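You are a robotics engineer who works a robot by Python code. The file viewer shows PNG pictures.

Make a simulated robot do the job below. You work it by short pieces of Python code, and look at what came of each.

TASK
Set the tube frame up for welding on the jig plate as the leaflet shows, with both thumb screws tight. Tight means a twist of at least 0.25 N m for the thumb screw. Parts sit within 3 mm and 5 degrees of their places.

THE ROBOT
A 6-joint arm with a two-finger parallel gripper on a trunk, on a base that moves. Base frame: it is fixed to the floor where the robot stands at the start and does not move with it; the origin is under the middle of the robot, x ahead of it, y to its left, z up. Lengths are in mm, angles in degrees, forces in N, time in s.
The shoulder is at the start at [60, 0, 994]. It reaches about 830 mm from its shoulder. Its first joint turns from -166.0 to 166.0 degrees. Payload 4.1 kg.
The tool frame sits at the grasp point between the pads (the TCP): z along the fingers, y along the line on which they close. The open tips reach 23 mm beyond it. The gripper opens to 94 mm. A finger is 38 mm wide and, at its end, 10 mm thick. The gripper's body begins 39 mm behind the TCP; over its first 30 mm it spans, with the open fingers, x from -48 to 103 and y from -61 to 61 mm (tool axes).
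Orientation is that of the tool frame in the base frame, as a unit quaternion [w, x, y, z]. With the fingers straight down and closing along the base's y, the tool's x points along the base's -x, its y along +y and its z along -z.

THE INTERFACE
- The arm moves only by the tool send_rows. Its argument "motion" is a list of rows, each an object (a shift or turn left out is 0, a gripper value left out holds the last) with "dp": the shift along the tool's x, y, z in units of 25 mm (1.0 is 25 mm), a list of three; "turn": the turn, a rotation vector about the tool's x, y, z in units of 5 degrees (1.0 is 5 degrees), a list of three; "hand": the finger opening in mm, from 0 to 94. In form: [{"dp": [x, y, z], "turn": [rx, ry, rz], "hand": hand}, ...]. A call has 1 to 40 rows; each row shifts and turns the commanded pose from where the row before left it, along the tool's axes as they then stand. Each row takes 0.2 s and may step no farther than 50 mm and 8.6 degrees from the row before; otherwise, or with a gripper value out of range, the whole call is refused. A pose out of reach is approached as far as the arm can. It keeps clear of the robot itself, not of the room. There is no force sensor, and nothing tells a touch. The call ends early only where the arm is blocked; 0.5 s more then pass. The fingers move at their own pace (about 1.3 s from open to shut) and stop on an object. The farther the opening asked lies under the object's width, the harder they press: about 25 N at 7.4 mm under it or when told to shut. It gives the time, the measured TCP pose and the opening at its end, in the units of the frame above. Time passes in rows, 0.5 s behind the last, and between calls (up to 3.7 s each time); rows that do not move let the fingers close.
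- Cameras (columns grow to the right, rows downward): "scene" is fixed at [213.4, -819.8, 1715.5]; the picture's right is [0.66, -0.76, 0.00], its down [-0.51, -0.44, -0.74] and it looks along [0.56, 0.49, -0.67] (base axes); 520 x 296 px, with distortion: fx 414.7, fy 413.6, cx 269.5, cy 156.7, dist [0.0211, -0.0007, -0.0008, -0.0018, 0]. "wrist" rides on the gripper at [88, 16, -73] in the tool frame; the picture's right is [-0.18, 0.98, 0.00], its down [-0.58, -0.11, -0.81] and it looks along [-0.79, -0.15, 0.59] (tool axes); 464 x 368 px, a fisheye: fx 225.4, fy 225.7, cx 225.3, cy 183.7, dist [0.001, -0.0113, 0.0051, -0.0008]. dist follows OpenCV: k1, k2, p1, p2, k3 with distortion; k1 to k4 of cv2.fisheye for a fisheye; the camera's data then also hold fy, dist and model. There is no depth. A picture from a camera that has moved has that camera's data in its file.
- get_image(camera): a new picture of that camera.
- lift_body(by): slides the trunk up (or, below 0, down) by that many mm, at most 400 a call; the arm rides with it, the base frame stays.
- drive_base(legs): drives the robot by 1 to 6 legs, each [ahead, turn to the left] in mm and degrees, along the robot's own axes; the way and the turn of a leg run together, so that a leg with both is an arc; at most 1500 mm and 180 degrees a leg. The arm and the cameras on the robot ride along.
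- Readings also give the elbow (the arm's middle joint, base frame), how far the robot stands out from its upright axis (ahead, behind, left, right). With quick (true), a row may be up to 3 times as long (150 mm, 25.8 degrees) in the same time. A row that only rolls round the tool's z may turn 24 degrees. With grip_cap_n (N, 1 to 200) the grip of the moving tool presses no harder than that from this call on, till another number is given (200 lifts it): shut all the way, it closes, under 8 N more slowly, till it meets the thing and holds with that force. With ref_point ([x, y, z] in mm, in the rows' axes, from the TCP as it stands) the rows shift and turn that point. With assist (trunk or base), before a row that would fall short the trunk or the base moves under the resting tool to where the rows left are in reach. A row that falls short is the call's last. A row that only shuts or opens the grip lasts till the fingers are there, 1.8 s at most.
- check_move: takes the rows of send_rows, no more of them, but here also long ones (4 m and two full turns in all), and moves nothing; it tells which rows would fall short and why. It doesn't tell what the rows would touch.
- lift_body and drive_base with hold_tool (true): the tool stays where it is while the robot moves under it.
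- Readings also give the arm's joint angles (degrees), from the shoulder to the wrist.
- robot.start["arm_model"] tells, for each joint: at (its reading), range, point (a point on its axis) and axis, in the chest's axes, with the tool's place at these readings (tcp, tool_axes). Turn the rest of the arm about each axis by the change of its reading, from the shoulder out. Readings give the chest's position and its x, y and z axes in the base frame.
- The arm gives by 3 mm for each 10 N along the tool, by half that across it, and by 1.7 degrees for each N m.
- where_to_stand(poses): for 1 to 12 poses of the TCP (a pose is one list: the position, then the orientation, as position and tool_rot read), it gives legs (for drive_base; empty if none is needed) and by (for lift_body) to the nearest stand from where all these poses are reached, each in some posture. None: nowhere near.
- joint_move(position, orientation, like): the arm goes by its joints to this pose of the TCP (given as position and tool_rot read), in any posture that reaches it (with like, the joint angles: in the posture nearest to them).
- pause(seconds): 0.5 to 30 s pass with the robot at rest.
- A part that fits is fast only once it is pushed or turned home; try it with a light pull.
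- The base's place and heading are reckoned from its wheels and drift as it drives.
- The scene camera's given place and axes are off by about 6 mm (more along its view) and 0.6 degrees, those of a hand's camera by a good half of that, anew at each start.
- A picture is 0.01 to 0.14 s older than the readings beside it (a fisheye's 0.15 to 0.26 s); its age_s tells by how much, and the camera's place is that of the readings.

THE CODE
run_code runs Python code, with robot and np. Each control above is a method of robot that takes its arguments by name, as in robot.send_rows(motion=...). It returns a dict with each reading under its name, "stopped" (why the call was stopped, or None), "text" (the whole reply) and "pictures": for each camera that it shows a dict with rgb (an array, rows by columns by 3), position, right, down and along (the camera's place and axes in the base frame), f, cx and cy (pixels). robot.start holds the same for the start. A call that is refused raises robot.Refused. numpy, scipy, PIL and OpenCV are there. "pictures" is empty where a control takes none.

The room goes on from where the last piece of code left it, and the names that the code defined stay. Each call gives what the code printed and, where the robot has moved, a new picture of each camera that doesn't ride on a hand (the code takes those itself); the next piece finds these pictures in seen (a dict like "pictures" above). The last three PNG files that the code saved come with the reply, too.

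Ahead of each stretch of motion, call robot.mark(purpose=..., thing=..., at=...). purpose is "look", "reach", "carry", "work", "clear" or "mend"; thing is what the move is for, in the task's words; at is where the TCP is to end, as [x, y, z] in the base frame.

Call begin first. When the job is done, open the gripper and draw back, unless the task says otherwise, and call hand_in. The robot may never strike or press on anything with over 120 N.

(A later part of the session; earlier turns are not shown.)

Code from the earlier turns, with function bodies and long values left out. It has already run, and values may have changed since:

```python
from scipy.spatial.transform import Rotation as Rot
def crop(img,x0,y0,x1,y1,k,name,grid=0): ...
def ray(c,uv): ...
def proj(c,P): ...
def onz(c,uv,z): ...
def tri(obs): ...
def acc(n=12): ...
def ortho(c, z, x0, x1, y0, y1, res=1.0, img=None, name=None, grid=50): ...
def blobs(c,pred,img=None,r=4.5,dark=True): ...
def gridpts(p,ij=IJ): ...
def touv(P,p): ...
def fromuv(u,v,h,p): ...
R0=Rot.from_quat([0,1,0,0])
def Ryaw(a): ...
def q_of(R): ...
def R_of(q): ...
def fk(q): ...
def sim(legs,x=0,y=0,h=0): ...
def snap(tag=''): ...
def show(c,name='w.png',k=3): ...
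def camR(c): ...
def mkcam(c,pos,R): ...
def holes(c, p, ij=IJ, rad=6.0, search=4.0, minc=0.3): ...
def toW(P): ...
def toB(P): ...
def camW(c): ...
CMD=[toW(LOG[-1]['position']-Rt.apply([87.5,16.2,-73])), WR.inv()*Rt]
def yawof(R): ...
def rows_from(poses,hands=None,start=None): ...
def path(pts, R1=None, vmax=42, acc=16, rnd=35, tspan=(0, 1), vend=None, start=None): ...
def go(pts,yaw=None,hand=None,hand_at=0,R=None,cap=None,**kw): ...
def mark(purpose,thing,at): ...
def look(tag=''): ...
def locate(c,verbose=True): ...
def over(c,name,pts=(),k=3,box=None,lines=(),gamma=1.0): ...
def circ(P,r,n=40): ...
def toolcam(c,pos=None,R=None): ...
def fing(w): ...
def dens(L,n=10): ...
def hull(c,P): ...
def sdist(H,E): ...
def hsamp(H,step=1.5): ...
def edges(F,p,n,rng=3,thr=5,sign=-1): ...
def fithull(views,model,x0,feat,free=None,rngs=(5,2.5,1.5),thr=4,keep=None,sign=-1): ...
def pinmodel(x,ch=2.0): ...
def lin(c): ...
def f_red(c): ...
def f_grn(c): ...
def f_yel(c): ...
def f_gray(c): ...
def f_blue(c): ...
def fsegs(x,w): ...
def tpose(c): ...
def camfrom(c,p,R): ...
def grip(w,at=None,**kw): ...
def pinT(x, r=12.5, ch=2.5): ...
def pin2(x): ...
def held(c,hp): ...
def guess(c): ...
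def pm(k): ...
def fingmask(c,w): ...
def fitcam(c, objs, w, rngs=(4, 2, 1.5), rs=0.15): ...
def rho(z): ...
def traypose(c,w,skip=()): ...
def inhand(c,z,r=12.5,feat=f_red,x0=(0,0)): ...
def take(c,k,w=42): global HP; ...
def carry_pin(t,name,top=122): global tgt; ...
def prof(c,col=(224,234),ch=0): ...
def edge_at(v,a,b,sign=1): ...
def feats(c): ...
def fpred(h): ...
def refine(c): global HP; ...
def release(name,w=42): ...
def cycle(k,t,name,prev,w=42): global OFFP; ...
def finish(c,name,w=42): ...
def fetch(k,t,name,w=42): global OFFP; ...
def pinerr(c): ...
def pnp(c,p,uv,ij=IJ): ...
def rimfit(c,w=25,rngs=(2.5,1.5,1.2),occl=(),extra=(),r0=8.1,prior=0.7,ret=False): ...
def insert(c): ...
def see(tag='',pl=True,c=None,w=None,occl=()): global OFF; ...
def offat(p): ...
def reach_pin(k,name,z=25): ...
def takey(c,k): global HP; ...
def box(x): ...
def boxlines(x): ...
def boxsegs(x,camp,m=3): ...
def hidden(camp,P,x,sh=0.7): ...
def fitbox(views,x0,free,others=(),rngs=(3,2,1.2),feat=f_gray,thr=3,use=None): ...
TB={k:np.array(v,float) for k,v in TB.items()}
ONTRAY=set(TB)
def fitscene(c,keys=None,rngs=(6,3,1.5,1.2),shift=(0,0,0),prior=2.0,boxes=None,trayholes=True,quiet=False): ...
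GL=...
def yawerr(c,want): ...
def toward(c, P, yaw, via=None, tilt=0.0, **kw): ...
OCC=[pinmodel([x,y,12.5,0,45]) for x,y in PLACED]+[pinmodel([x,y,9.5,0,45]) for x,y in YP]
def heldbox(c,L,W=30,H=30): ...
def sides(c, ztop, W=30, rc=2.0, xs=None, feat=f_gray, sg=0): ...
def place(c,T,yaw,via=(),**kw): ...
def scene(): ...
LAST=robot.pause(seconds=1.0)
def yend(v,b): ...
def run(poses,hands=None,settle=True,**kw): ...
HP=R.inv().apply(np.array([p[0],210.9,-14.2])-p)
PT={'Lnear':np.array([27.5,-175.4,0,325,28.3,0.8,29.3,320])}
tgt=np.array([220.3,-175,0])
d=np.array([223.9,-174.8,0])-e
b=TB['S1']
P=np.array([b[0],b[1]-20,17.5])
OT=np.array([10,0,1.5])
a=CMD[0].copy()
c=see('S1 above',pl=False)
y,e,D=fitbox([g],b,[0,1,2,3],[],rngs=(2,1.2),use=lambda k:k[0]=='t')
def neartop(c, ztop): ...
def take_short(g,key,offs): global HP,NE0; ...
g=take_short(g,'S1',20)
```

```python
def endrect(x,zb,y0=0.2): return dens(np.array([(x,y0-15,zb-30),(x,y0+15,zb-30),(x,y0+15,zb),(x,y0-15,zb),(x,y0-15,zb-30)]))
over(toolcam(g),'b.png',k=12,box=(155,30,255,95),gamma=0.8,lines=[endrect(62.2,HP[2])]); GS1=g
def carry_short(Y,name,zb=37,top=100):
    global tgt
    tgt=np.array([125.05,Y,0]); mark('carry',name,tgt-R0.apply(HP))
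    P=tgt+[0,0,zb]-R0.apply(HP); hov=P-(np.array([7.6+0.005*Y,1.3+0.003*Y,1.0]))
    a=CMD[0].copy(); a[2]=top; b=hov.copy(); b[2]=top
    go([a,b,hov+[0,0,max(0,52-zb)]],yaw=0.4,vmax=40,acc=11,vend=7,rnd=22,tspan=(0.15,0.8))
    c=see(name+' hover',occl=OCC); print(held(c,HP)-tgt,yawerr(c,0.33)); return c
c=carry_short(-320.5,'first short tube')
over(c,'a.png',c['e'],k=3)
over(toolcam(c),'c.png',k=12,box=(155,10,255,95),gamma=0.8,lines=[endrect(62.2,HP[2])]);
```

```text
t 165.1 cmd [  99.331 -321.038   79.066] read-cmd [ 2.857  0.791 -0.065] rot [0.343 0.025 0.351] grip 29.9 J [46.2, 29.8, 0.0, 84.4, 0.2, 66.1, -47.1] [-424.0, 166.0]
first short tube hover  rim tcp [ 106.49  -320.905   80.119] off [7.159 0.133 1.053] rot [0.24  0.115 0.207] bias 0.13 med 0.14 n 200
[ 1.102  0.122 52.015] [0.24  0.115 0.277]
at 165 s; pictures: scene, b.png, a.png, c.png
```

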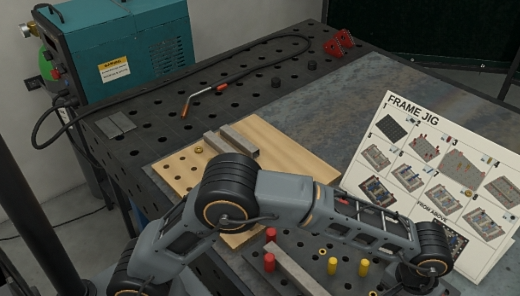

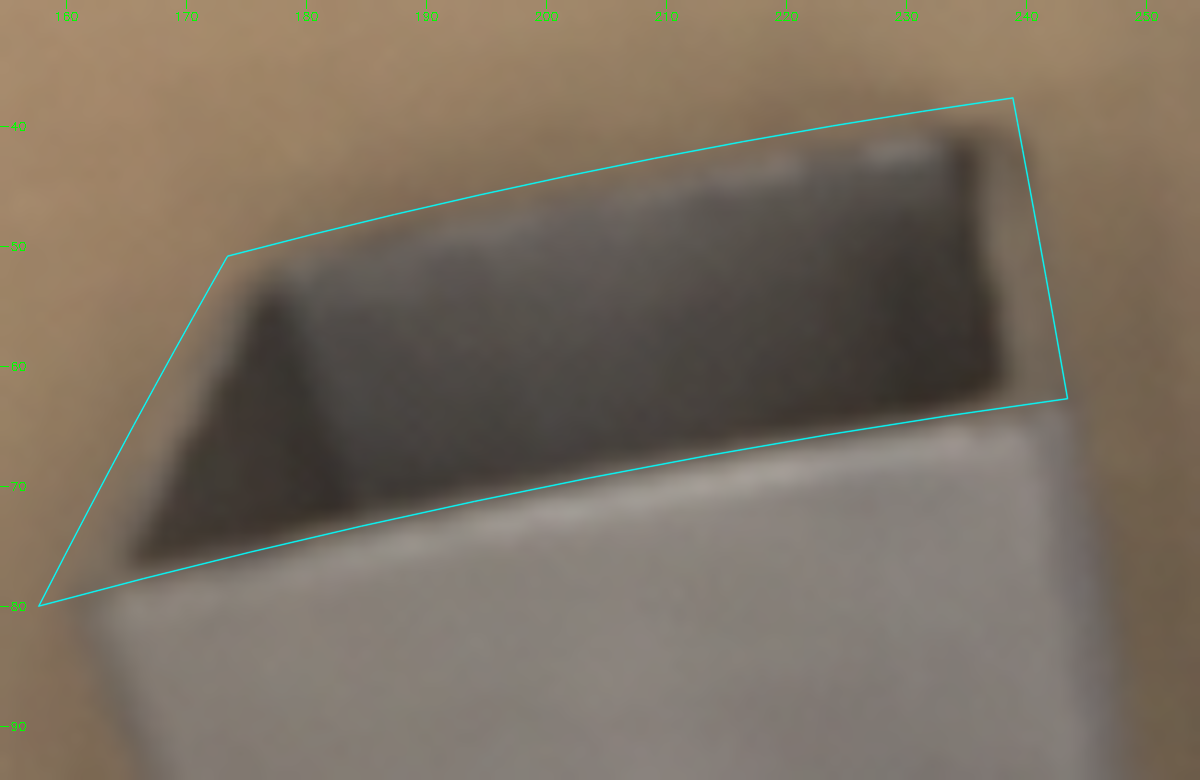

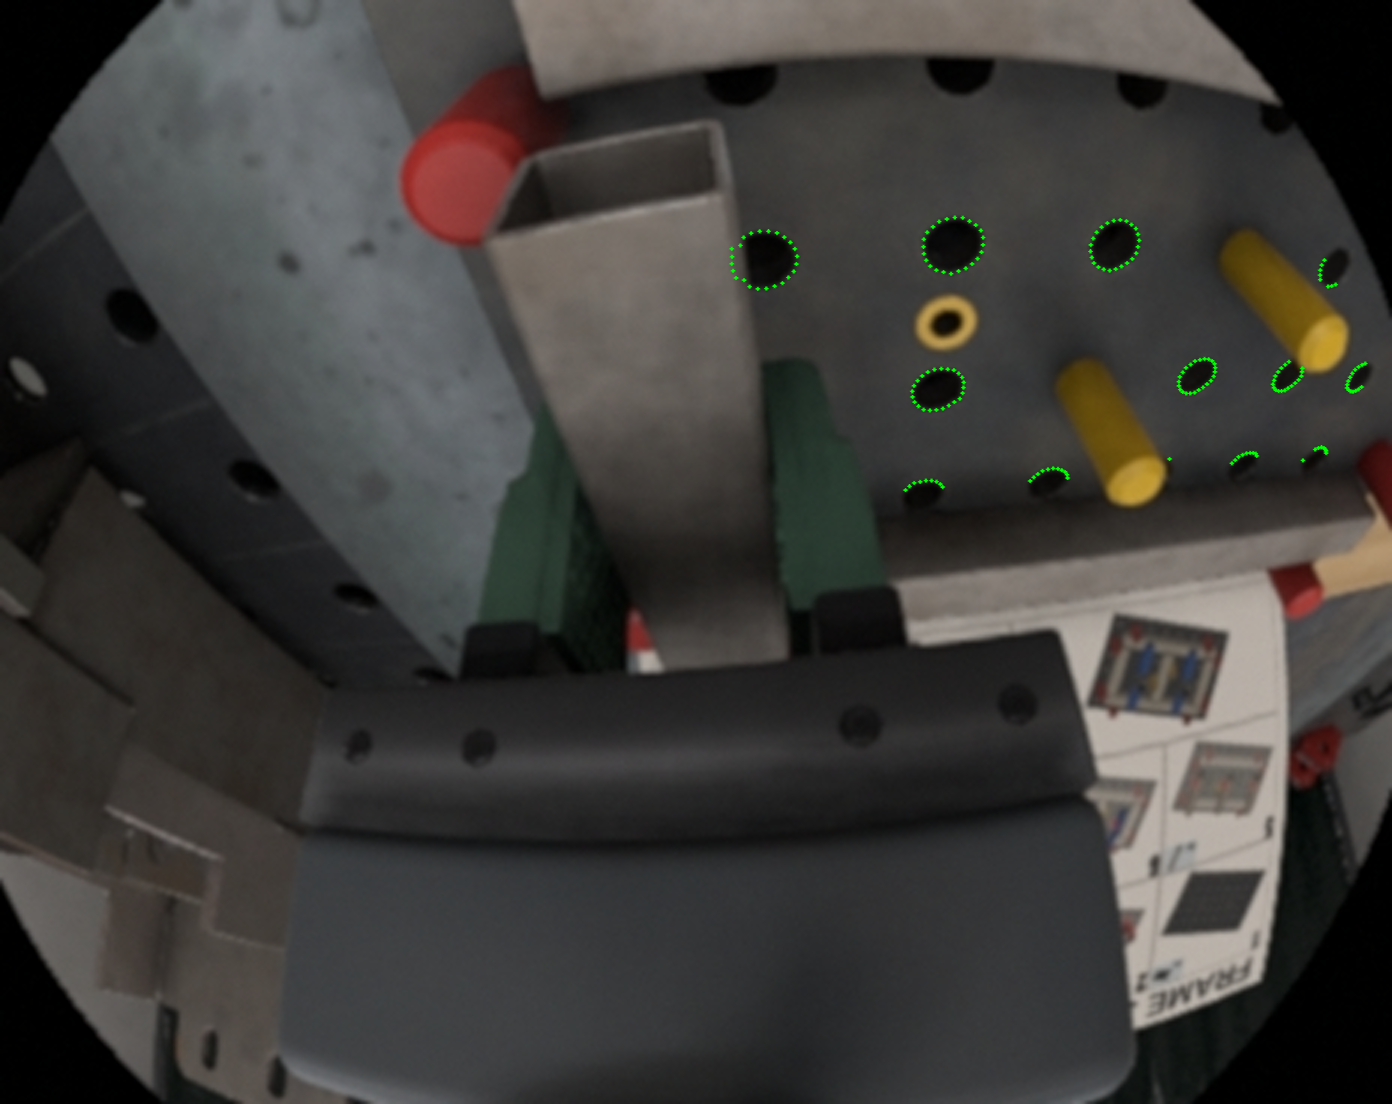

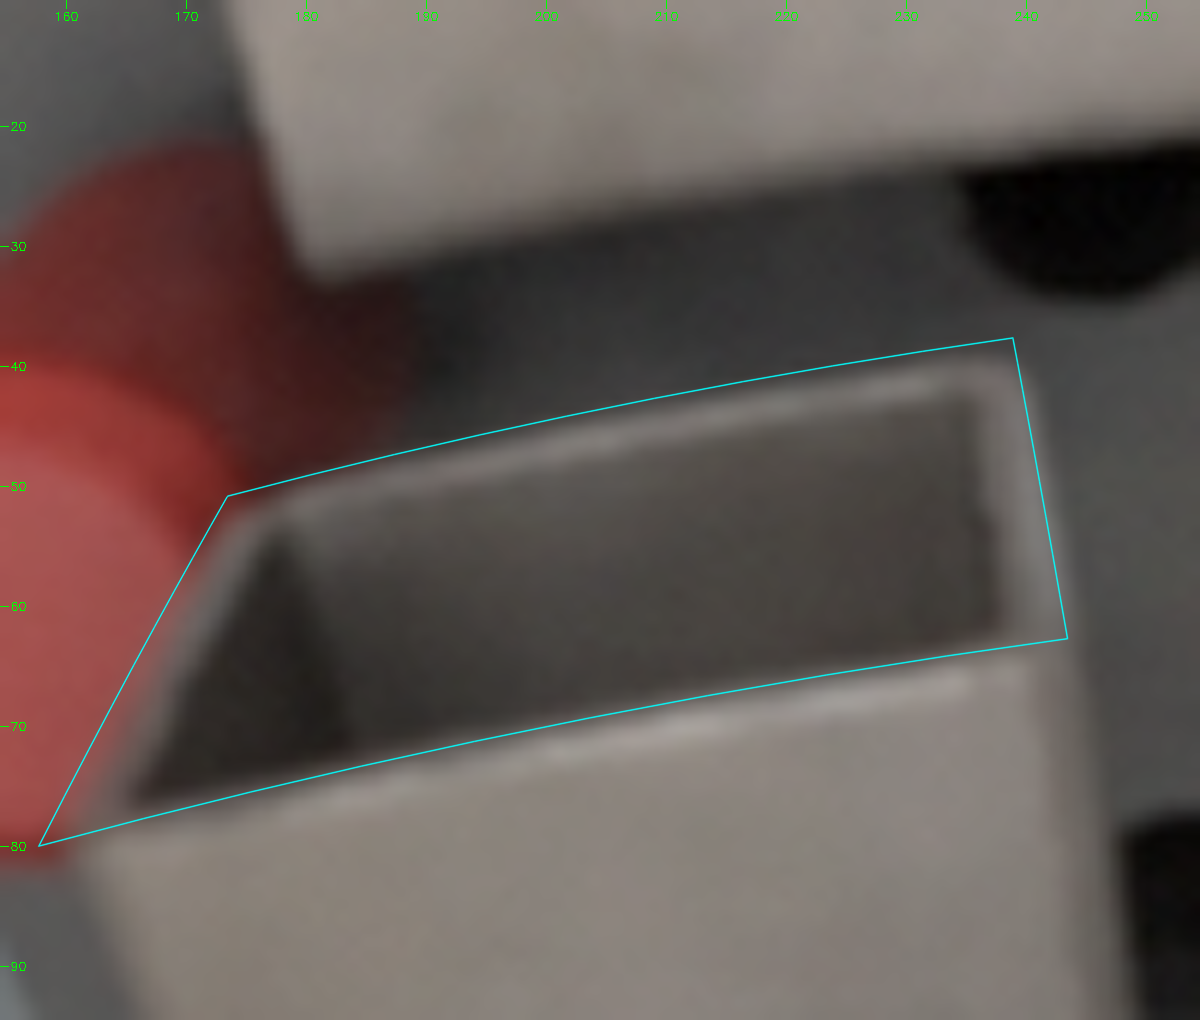

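```python
def lineoff(c,S,dirn,sg=0,rng=3,feat=f_gray):
    S=np.array(S,float); dirn=np.array(dirn,float); off=0
    for r_ in(rng,1.5):
        p=proj(c,S+off*dirn); t=np.gradient(p,axis=0); n=np.c_[t[:,1],-t[:,0]]; n/=np.linalg.norm(n,axis=1)[:,None]
        k=((proj(c,S+(off+0.2)*dirn)-p)*n).sum(1)*5; n*=np.sign(k)[:,None]; e,ok=edges(feat(c),p,n,r_,2,sg)
        if ok.sum()<3: return np.nan
        off+=np.median((((e-p)*n).sum(1)/np.abs(k))[ok])
    return round(float(off),2)
for Y0 in(-320,-270,-220):
    print(Y0,'near inner',42.2+lineoff(c,np.linspace((42.2,Y0-14,28.4),(42.2,Y0+14,28.4),20),(1,0,0),-1))
print('near end',-337.5+lineoff(c,np.linspace((28,-337.5,30),(39,-337.5,30),12),(0,1,0),1))
for Y0 in(-260,-200,-100):
    print(Y0,'far top edge',208.2+lineoff(c,np.linspace((208.2,Y0-14,29.4),(208.2,Y0+14,29.4),20),(1,0,0),1),'bottom',208+lineoff(c,np.linspace((208,Y0-14,0.4),(208,Y0+14,0.4),20),(1,0,0),0))
HP[0]=-19.8
place(c,(125.05,-320.8,33),0.33,vmax=8,acc=5,vend=4)
c=see('S1 low',occl=OCC+[heldbox(c,163)-[0,0,19]]); print(held(c,HP),yawerr(c,0.33))
over(c,'a.png',k=5,box=(100,0,360,150),gamma=0.8,lines=[dens(np.array([(42.5,-338,30),(42.5,-280,30)]))]);
```

```text
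-320 near inner 40.940000000000005
-270 near inner 41.46
-220 near inner 41.75
near end -335.76
-260 far top edge 208.39 bottom nan
-200 far top edge 208.60999999999999 bottom 202.26
-100 far top edge 208.76999999999998 bottom 212.02
t 166.2 cmd [  98.092 -321.247   60.013] read-cmd [ 1.253  1.101 -0.512] rot [ 0.016 -0.229  0.056] grip 29.9 J [46.3, 30.6, 0.0, 86.5, 0.2, 62.8, -46.7] [-424.0, 166.0]
S1 low  rim tcp [ 105.063 -320.943   62.65 ] off [6.971 0.305 2.637] rot [ 0.077 -0.036  0.071] bias 0.11 med 0.17 n 188
[ 124.88  -320.637   34.597] [ 0.077 -0.036 -0.136]
at 166 s; pictures: scene, a.png
```

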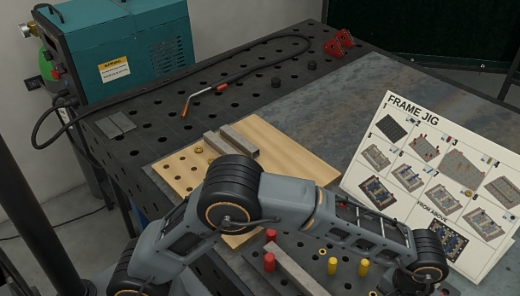

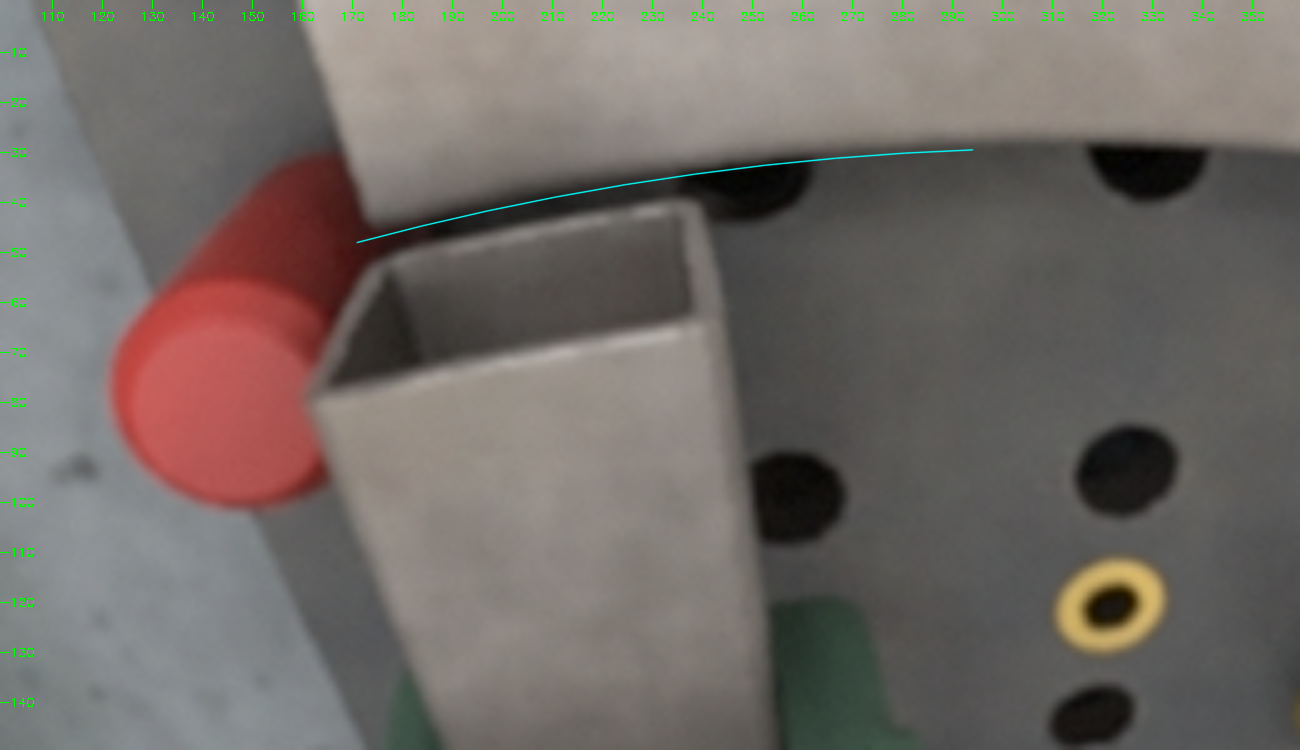

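```python
def lower_short(c,X,Y,Yend,yaw=0.33):
    e=held(c,HP); ye=yawerr(c,yaw)[2]; Rn=Rot.from_euler('z',-ye,degrees=True)*CMD[1]
    p,R=tpose(c); d=CMD[0]-p; T=lambda y,z:np.array([X,y,z])-(Rot.from_euler('z',-ye,degrees=True)*R).apply(HP)+d
    ps=[(T(Y,e[2]-1.5),Rn)]+[(T(Y,z),Rn) for z in np.linspace(e[2]-5,8,5)]+[(T((Y+Yend)/2,4),Rn),(T(Yend,1),Rn),(T(Yend,-1.2),Rn)]
    run(ps)
    c=see('set',occl=OCC+[heldbox(c,163)-[0,0,e[2]]]); print(held(c,HP),yawerr(c,yaw)); return c
c=lower_short(c,124.95,-321,-322.2)
over(c,'a.png',k=3,gamma=0.8);
```

```text
t 168.3 cmd [  98.163 -322.857   24.216] read-cmd [2.639 2.413 0.584] rot [0.114 0.008 0.263] grip 29.9 J [46.3, 33.4, 0.0, 88.4, 0.1, 58.3, -46.9] [-424.0, 166.0]
set  rim tcp [ 105.345 -320.834   26.943] off [7.182 2.023 2.726] rot [ 0.042  0.01  -0.112] bias 0.01 med 0.16 n 118
[ 125.139 -320.563   -1.127] [ 0.042  0.01  -0.184]
at 168 s; pictures: scene, a.png
```

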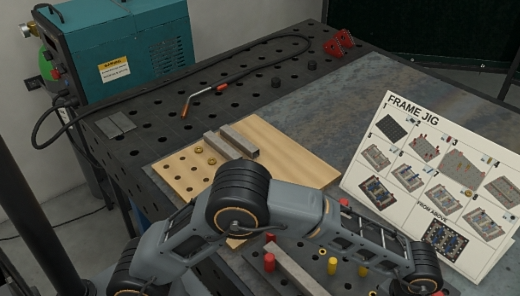

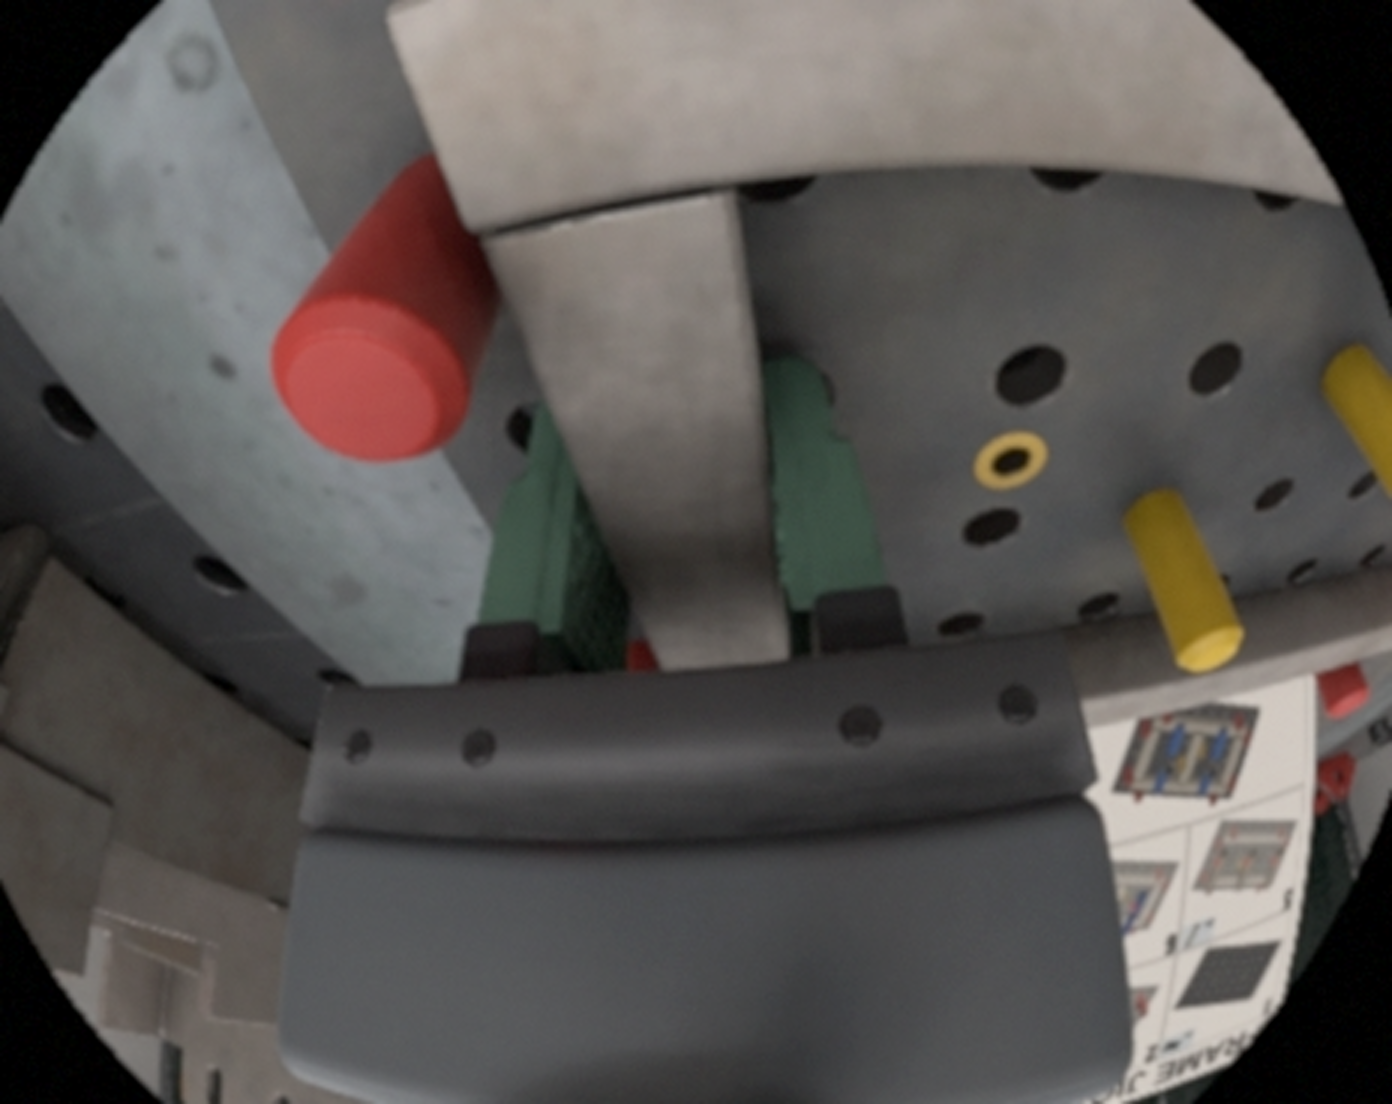

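```python
run([(CMD[0]+[0,-0.4,2.2],CMD[1]),(CMD[0]+[0,-0.9,2.2],CMD[1])])
c=see('set',occl=OCC+[heldbox(c,163)]); print(held(c,HP),yawerr(c,0.33))
```

```text
t 169.1 cmd [  98.163 -323.757   26.416] read-cmd [ 1.012  2.678 -2.216] rot [ 0.008 -0.114  0.492] grip 29.9 J [46.4, 33.4, 0.0, 88.3, 0.0, 58.4, -47.2] [-424.0, 166.0]
set  rim tcp [ 105.558 -321.29    27.067] off [7.395 2.467 0.65 ] rot [-0.003 -0.052  0.236] bias 0.02 med 0.13 n 130
[ 125.381 -320.92    -0.981] [-0.003 -0.052  0.165]
at 169 s; pictures: scene
```

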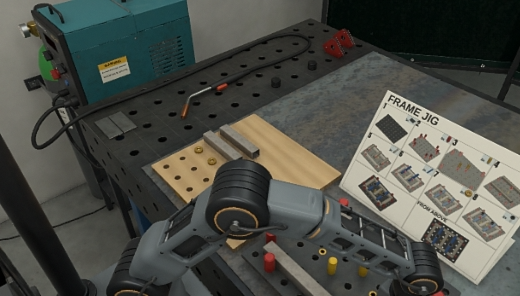

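```python
x,e,Es=fithull([c],pinmodel,[50,-350,12.5,0,45],f_red,free=[0,1],rngs=(3,1.5),thr=2,keep=lambda c,e,n:(e[:,0]<150)); print(x,e)
print(sides(c,HP[2]-30,xs=np.linspace(58,22,20)))
print('right top silhouette',-335.5+lineoff(c,np.linspace((62,-335.5,29),(85,-335.5,29),20),(0,1,0),1))
print('left face',-306+lineoff(c,np.linspace((50,-306,27),(85,-306,27),20),(0,1,0),-1))
print('near end',-336+lineoff(c,np.linspace((28,-336,30),(39,-336,30),12),(0,1,0),1))
over(c,'a.png',k=7,box=(80,0,280,170),gamma=0.8,lines=[circ((x[0],x[1],45),10),circ((x[0],x[1],30),12.5),circ((x[0],x[1],0),12.5)]);
```

```text
[  50.287 -349.232   12.5      0.      45.   ] 0.10800244762394764
[[ 0.773  0.773 20.   ]
 [ 0.302  1.555 20.   ]]
right top silhouette -335.36
left face -306.58
near end -335.08
at 169 s; pictures: a.png
```

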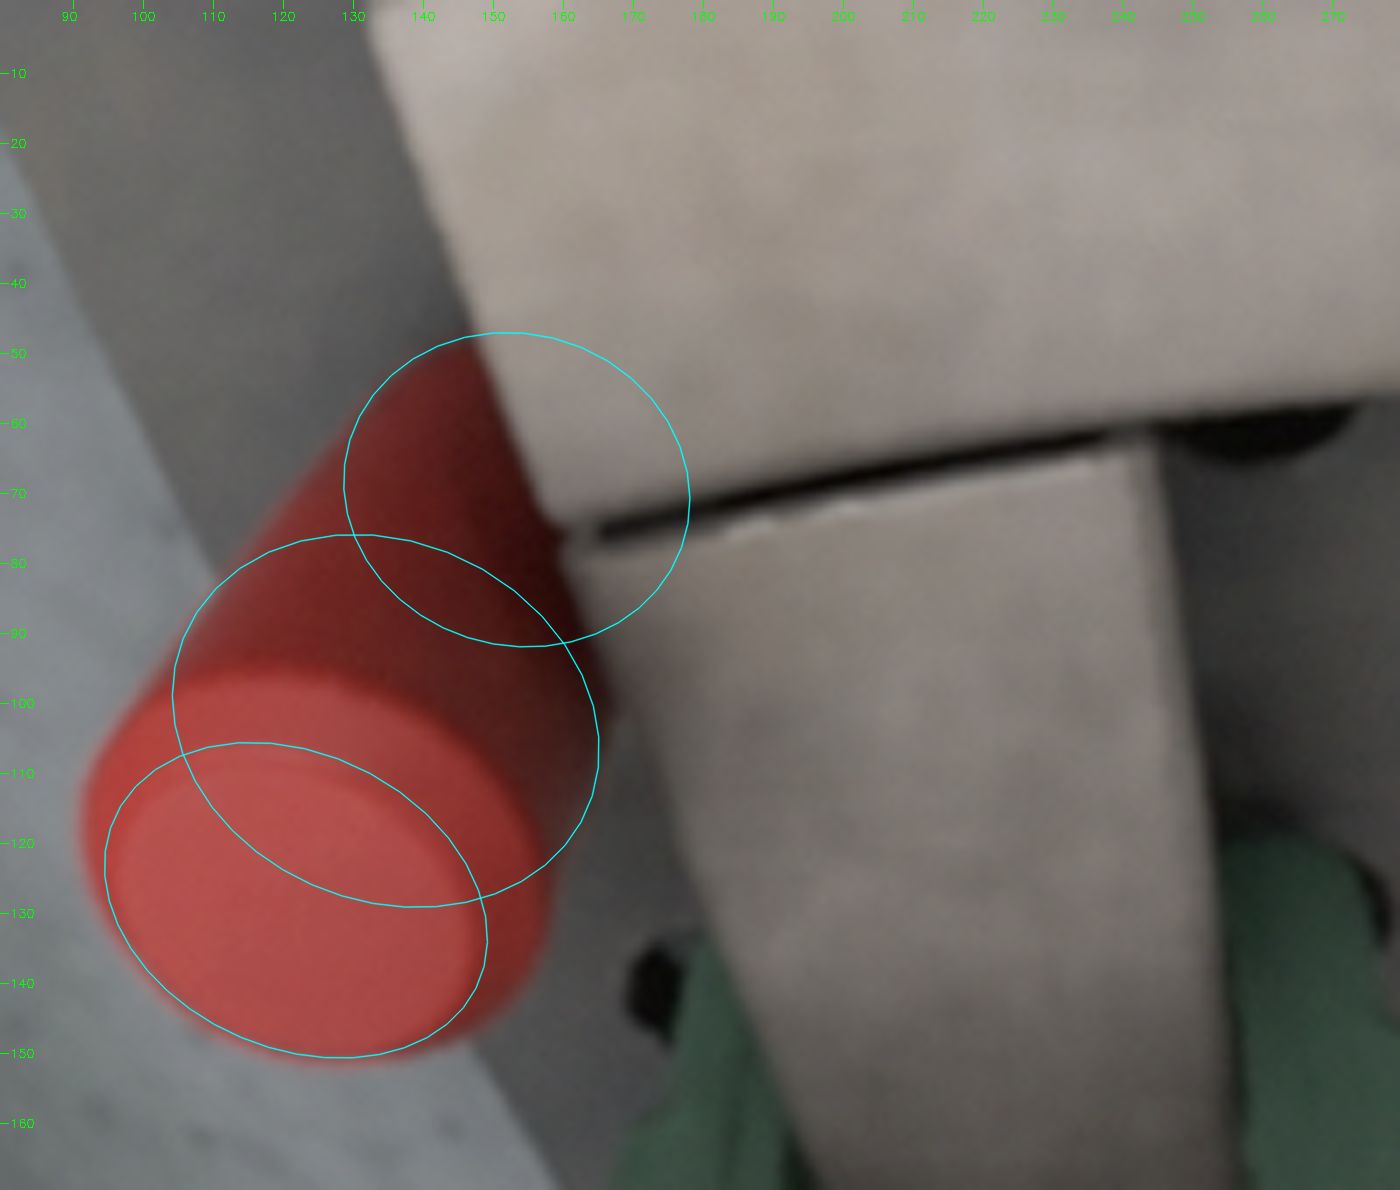

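```python
release('first short tube',44)
PT['SR']=np.array([125.2,-321.5,90,163,28.3,0.8,29.3,165]); OCC.append(box([125.2,-321.5,90,163,30,0,30]))
def reach_short(key,offs,name):
    b=TB[key]; P=np.array([b[0],b[1]-offs,17.5]); mark('reach',name,P); OT=np.array([10.2,0.5,2])
    a=CMD[0].copy(); a[2]=100
    go([a,np.array([P[0],P[1],100])-OT,np.array([P[0],P[1],66])-OT],yaw=90.3,vmax=46,acc=17,vend=10,rnd=25,tspan=(0.2,0.9))
    c=see(key+' above',pl=False); g=fitscene(camfrom(c,np.array([P[0],P[1],66]),Ryaw(90.3)),rngs=(6,3,1.5,1.2)); GL.append(g)
    y,e,D=fitbox([g],b,[0,1,2],[],rngs=(2,1.2),use=lambda k:k[0]=='t'); print(y-b,e)
    over(g,'a.png',g['e'],lines=[l for k in ONTRAY for l in boxlines(TB[k])],k=3); return g
g=reach_short('S2',20,'second short tube')
```

```text
t 174.3 cmd [220.737 336.748  64.   ] read-cmd [-1.434  0.729 -0.099] rot [0.075 0.087 0.247] grip 44.0 J [-32.0, 39.1, 0.0, 71.8, 0.1, 69.0, -58.6] [-424.0, 166.0]
  scene tcp [229.185 336.972  64.906] off [8.448 0.224 0.906] rot [ 0.323 -0.195 -0.233] med 0.24 n 328
[-0.187 -0.135 -0.199  0.     0.     0.     0.     0.   ] 0.29
at 174 s; pictures: scene, a.png
```

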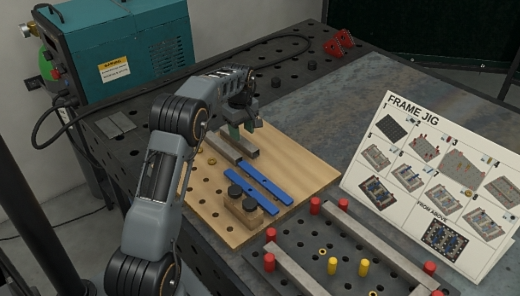

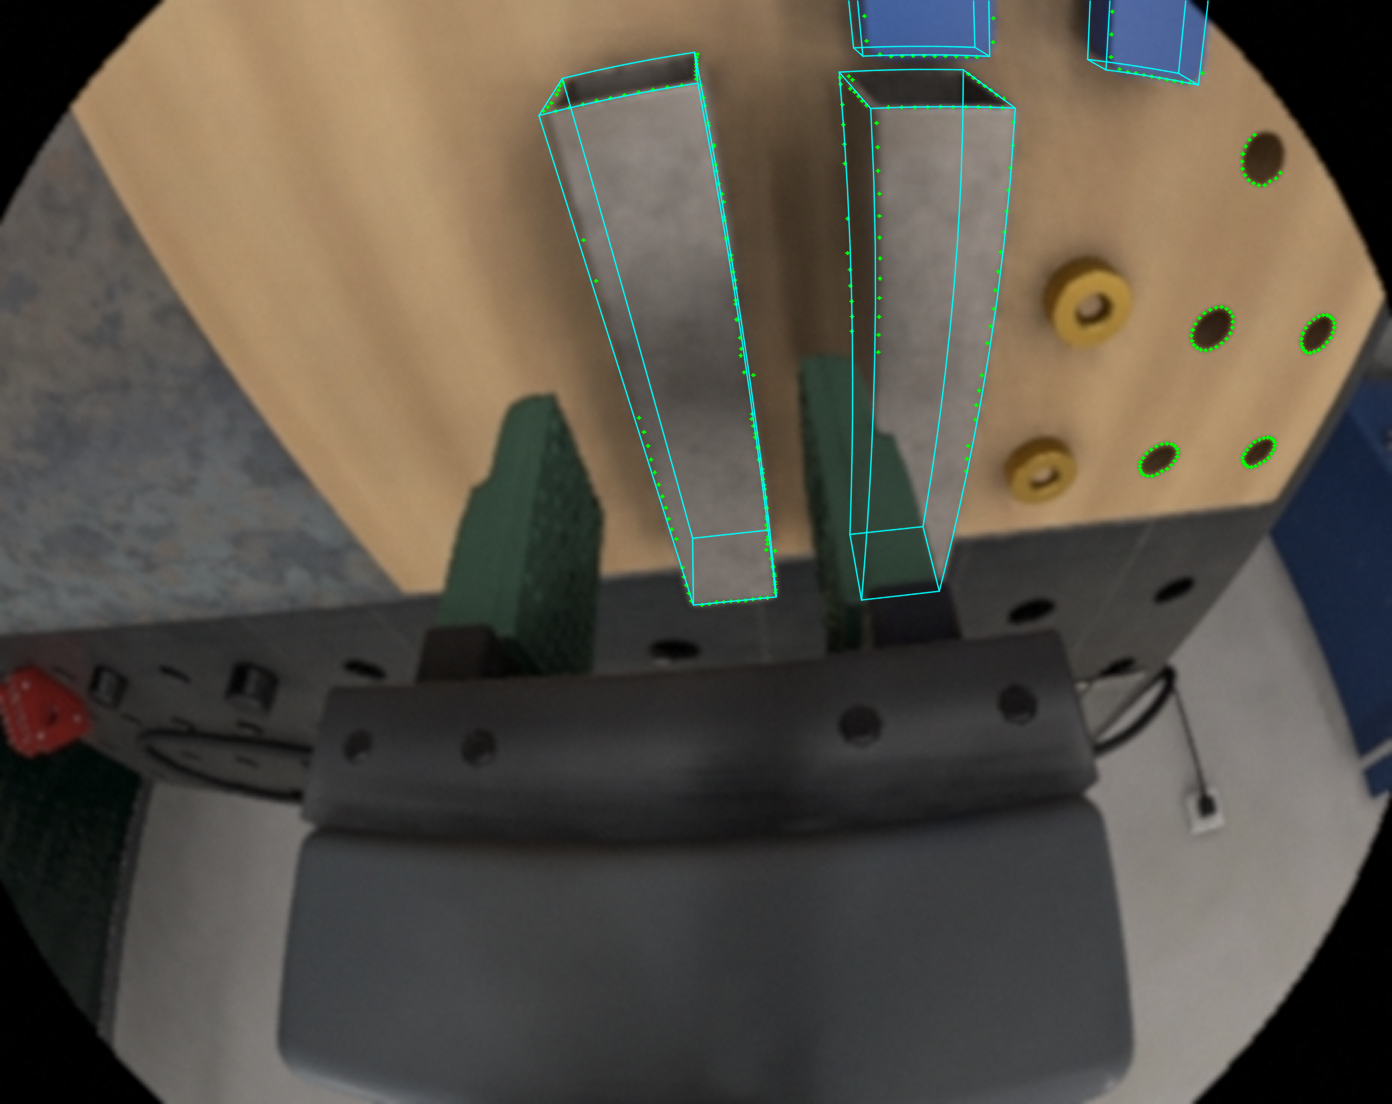

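```python
g=take_short(g,'S2',20)
c=carry_short(-29.5,'second short tube')
ne=neartop(c,HP[2]-30); print('near end',ne); HP[0]=(HP[0]+ne-81.7)/2; print(HP)
print('near inner',42.2+lineoff(c,np.linspace((42.2,-45,28.4),(42.2,-17,28.4),20),(1,0,0),-1),'near tube left end',-13+lineoff(c,np.linspace((28,-13,30),(39,-13,30),12),(0,1,0),-1))
over(c,'b.png',c['e'],k=3)
place(c,(125.0,-29.3,33),0.33,vmax=8,acc=5,vend=4)
c=see('S2 low',occl=OCC+[heldbox(c,163)-[0,0,19]]); print(held(c,HP),yawerr(c,0.33))
over(c,'a.png',k=5,box=(100,0,360,150),gamma=0.8,lines=[dens(np.array([(42.5,-70,30),(42.5,-12,30)]))]);
```

```text
t 175.5 cmd [222.489 337.024  15.594] read-cmd [-0.569  1.936 -0.294] rot [ 0.     0.    -0.098] grip 44.0 J [-32.0, 42.6, 0.0, 74.4, 0.1, 62.9, -58.6] [-424.0, 166.0]
  scene tcp [232.167 337.066  18.904] off [9.678 0.042 3.31 ] rot [ 0.161 -0.166 -0.329] med 0.22 n 194
t 176.7 cmd [221.505 337.169  15.594] read-cmd [-1.677  2.301 -0.994] rot [0.075 0.087 0.312] grip 29.8 J [-32.0, 42.5, 0.0, 74.6, 0.1, 62.8, -58.9] [-424.0, 166.0]
  scene tcp [231.989 337.412  17.849] off [10.484  0.243  2.255] rot [ 0.036 -0.123 -0.108] med 0.16 n 158
[-19.815   0.2    32.062] near end by model 62.18470023119072 seen 63.127198384136285
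t 180.5 cmd [ 97.782 -30.912  83.062] read-cmd [-0.449  1.374 -1.561] rot [0.203 0.36  0.351] grip 29.8 J [12.3, 3.9, 0.0, 120.1, 0.2, 56.4, -13.2] [-424.0, 166.0]
second short tube hover  rim tcp [103.536 -29.805  84.526] off [5.754 1.106 1.465] rot [0.142 0.345 0.297] bias 0.16 med 0.14 n 220
[-1.896  0.215 52.347] [0.142 0.344 0.367]
near end 62.85907948497421
[-19.328   0.2    32.062]
near inner 41.370000000000005 near tube left end -12.28
t 181.7 cmd [ 99.92  -30.717  63.597] read-cmd [1.275 1.729 0.104] rot [-0.114 -0.008  0.146] grip 29.8 J [11.9, 5.9, 0.0, 121.4, -0.1, 52.8, -12.2] [-424.0, 166.0]
S2 low  rim tcp [106.564 -28.866  65.376] off [6.644 1.852 1.779] rot [-0.164  0.126  0.148] bias 0.1 med 0.13 n 209
[125.821 -28.696  33.272] [-0.164  0.125 -0.148]
at 182 s; pictures: scene, b.png, a.png
```

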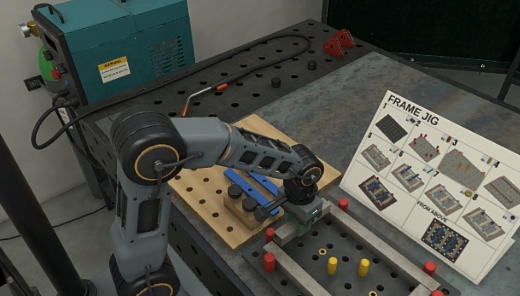

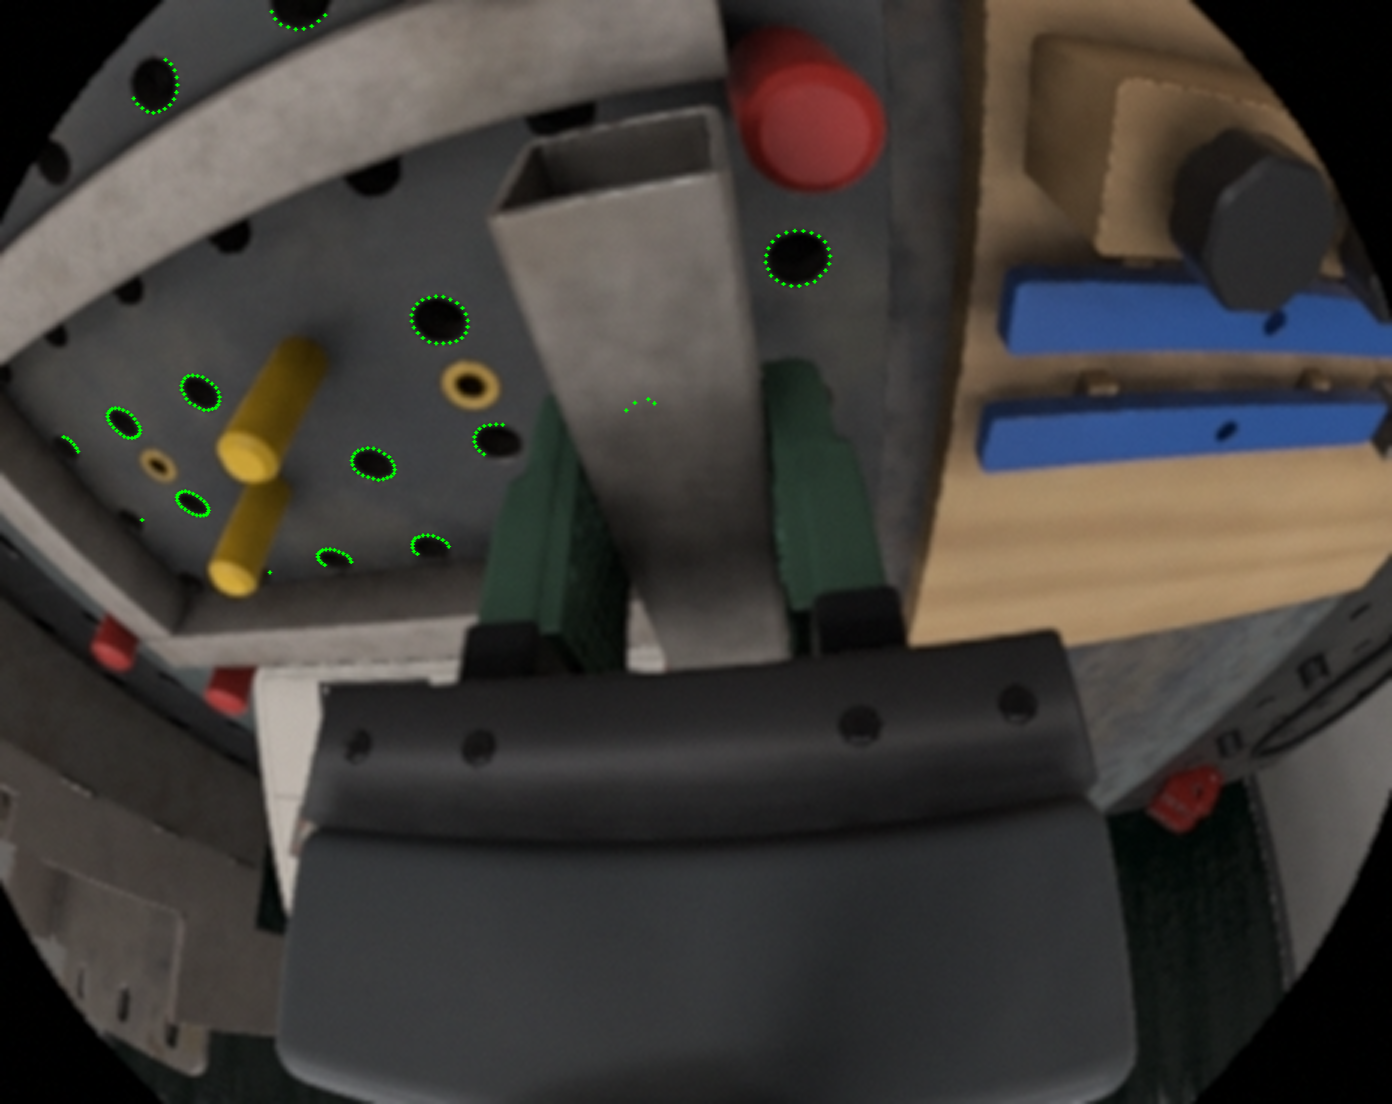

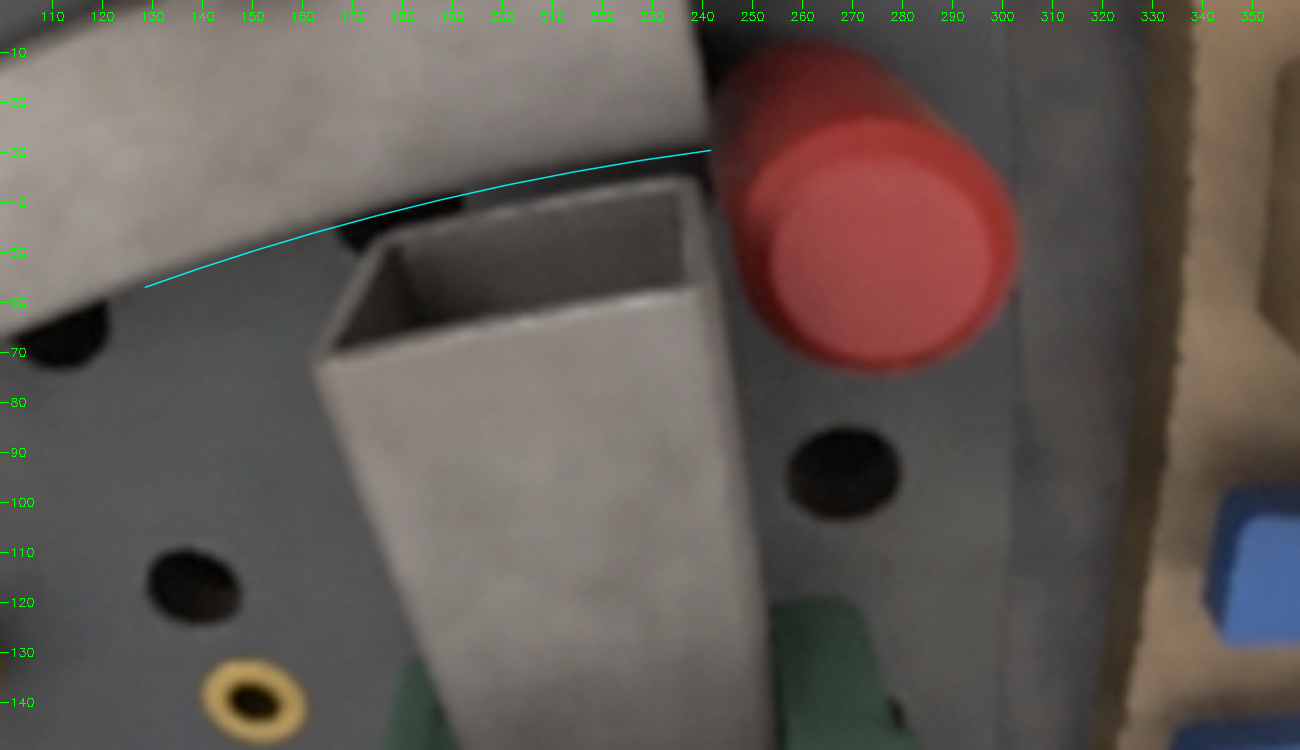

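```python
c=lower_short(c,124.9,-28.6,-27.9)
over(c,'a.png',k=3,gamma=0.8);
```

```text
t 183.7 cmd [ 98.999 -29.971  29.125] read-cmd [-0.562  1.196 -0.325] rot [-0.106 -0.123 -0.003] grip 29.8 J [11.9, 9.2, 0.0, 123.9, -0.1, 46.8, -12.2] [-424.0, 166.0]
set  rim tcp [105.574 -28.337  31.626] off [6.575 1.634 2.5  ] rot [-0.107 -0.011  0.053] bias 0.11 med 0.11 n 133
[124.907 -28.118  -0.433] [-0.107 -0.011 -0.096]
at 184 s; pictures: scene, a.png
```

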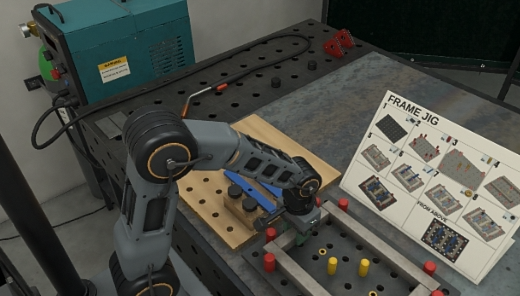

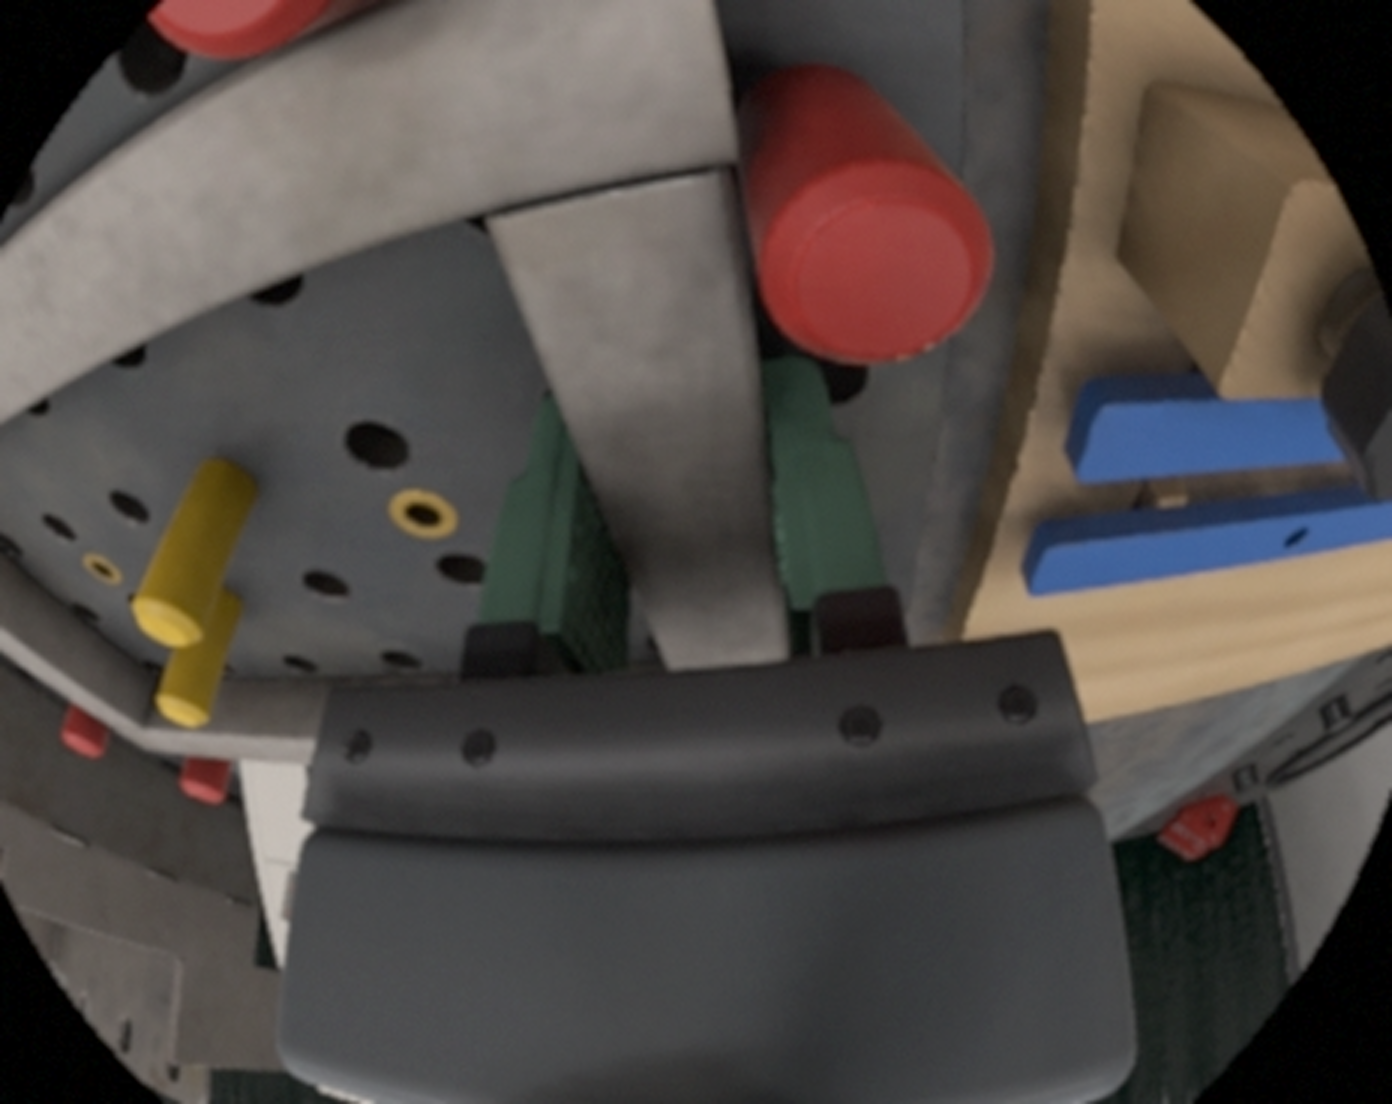

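```python
release('second short tube',44)
PT['SL']=np.array([124.9,-28.1,90,163,28.3,0.8,29.3,165]); OCC.append(box([124.9,-28.1,90,163,30,0,30]))
g=reach_short('S3',58,'third short tube')
```

```text
t 188.1 cmd [162.587 306.876  64.   ] read-cmd [-1.315  2.556 -0.799] rot [-0.099  0.237  0.085] grip 44.0 J [-32.7, 27.2, 0.0, 91.3, 0.0, 61.7, -58.0] [-424.0, 166.0]
  scene tcp [171.434 307.891  66.032] off [8.847 1.015 2.032] rot [0.057 0.238 0.218] med 0.21 n 345
[-0.049 -0.002 -0.521  0.     0.     0.     0.     0.   ] 0.19
at 188 s; pictures: scene, a.png
```

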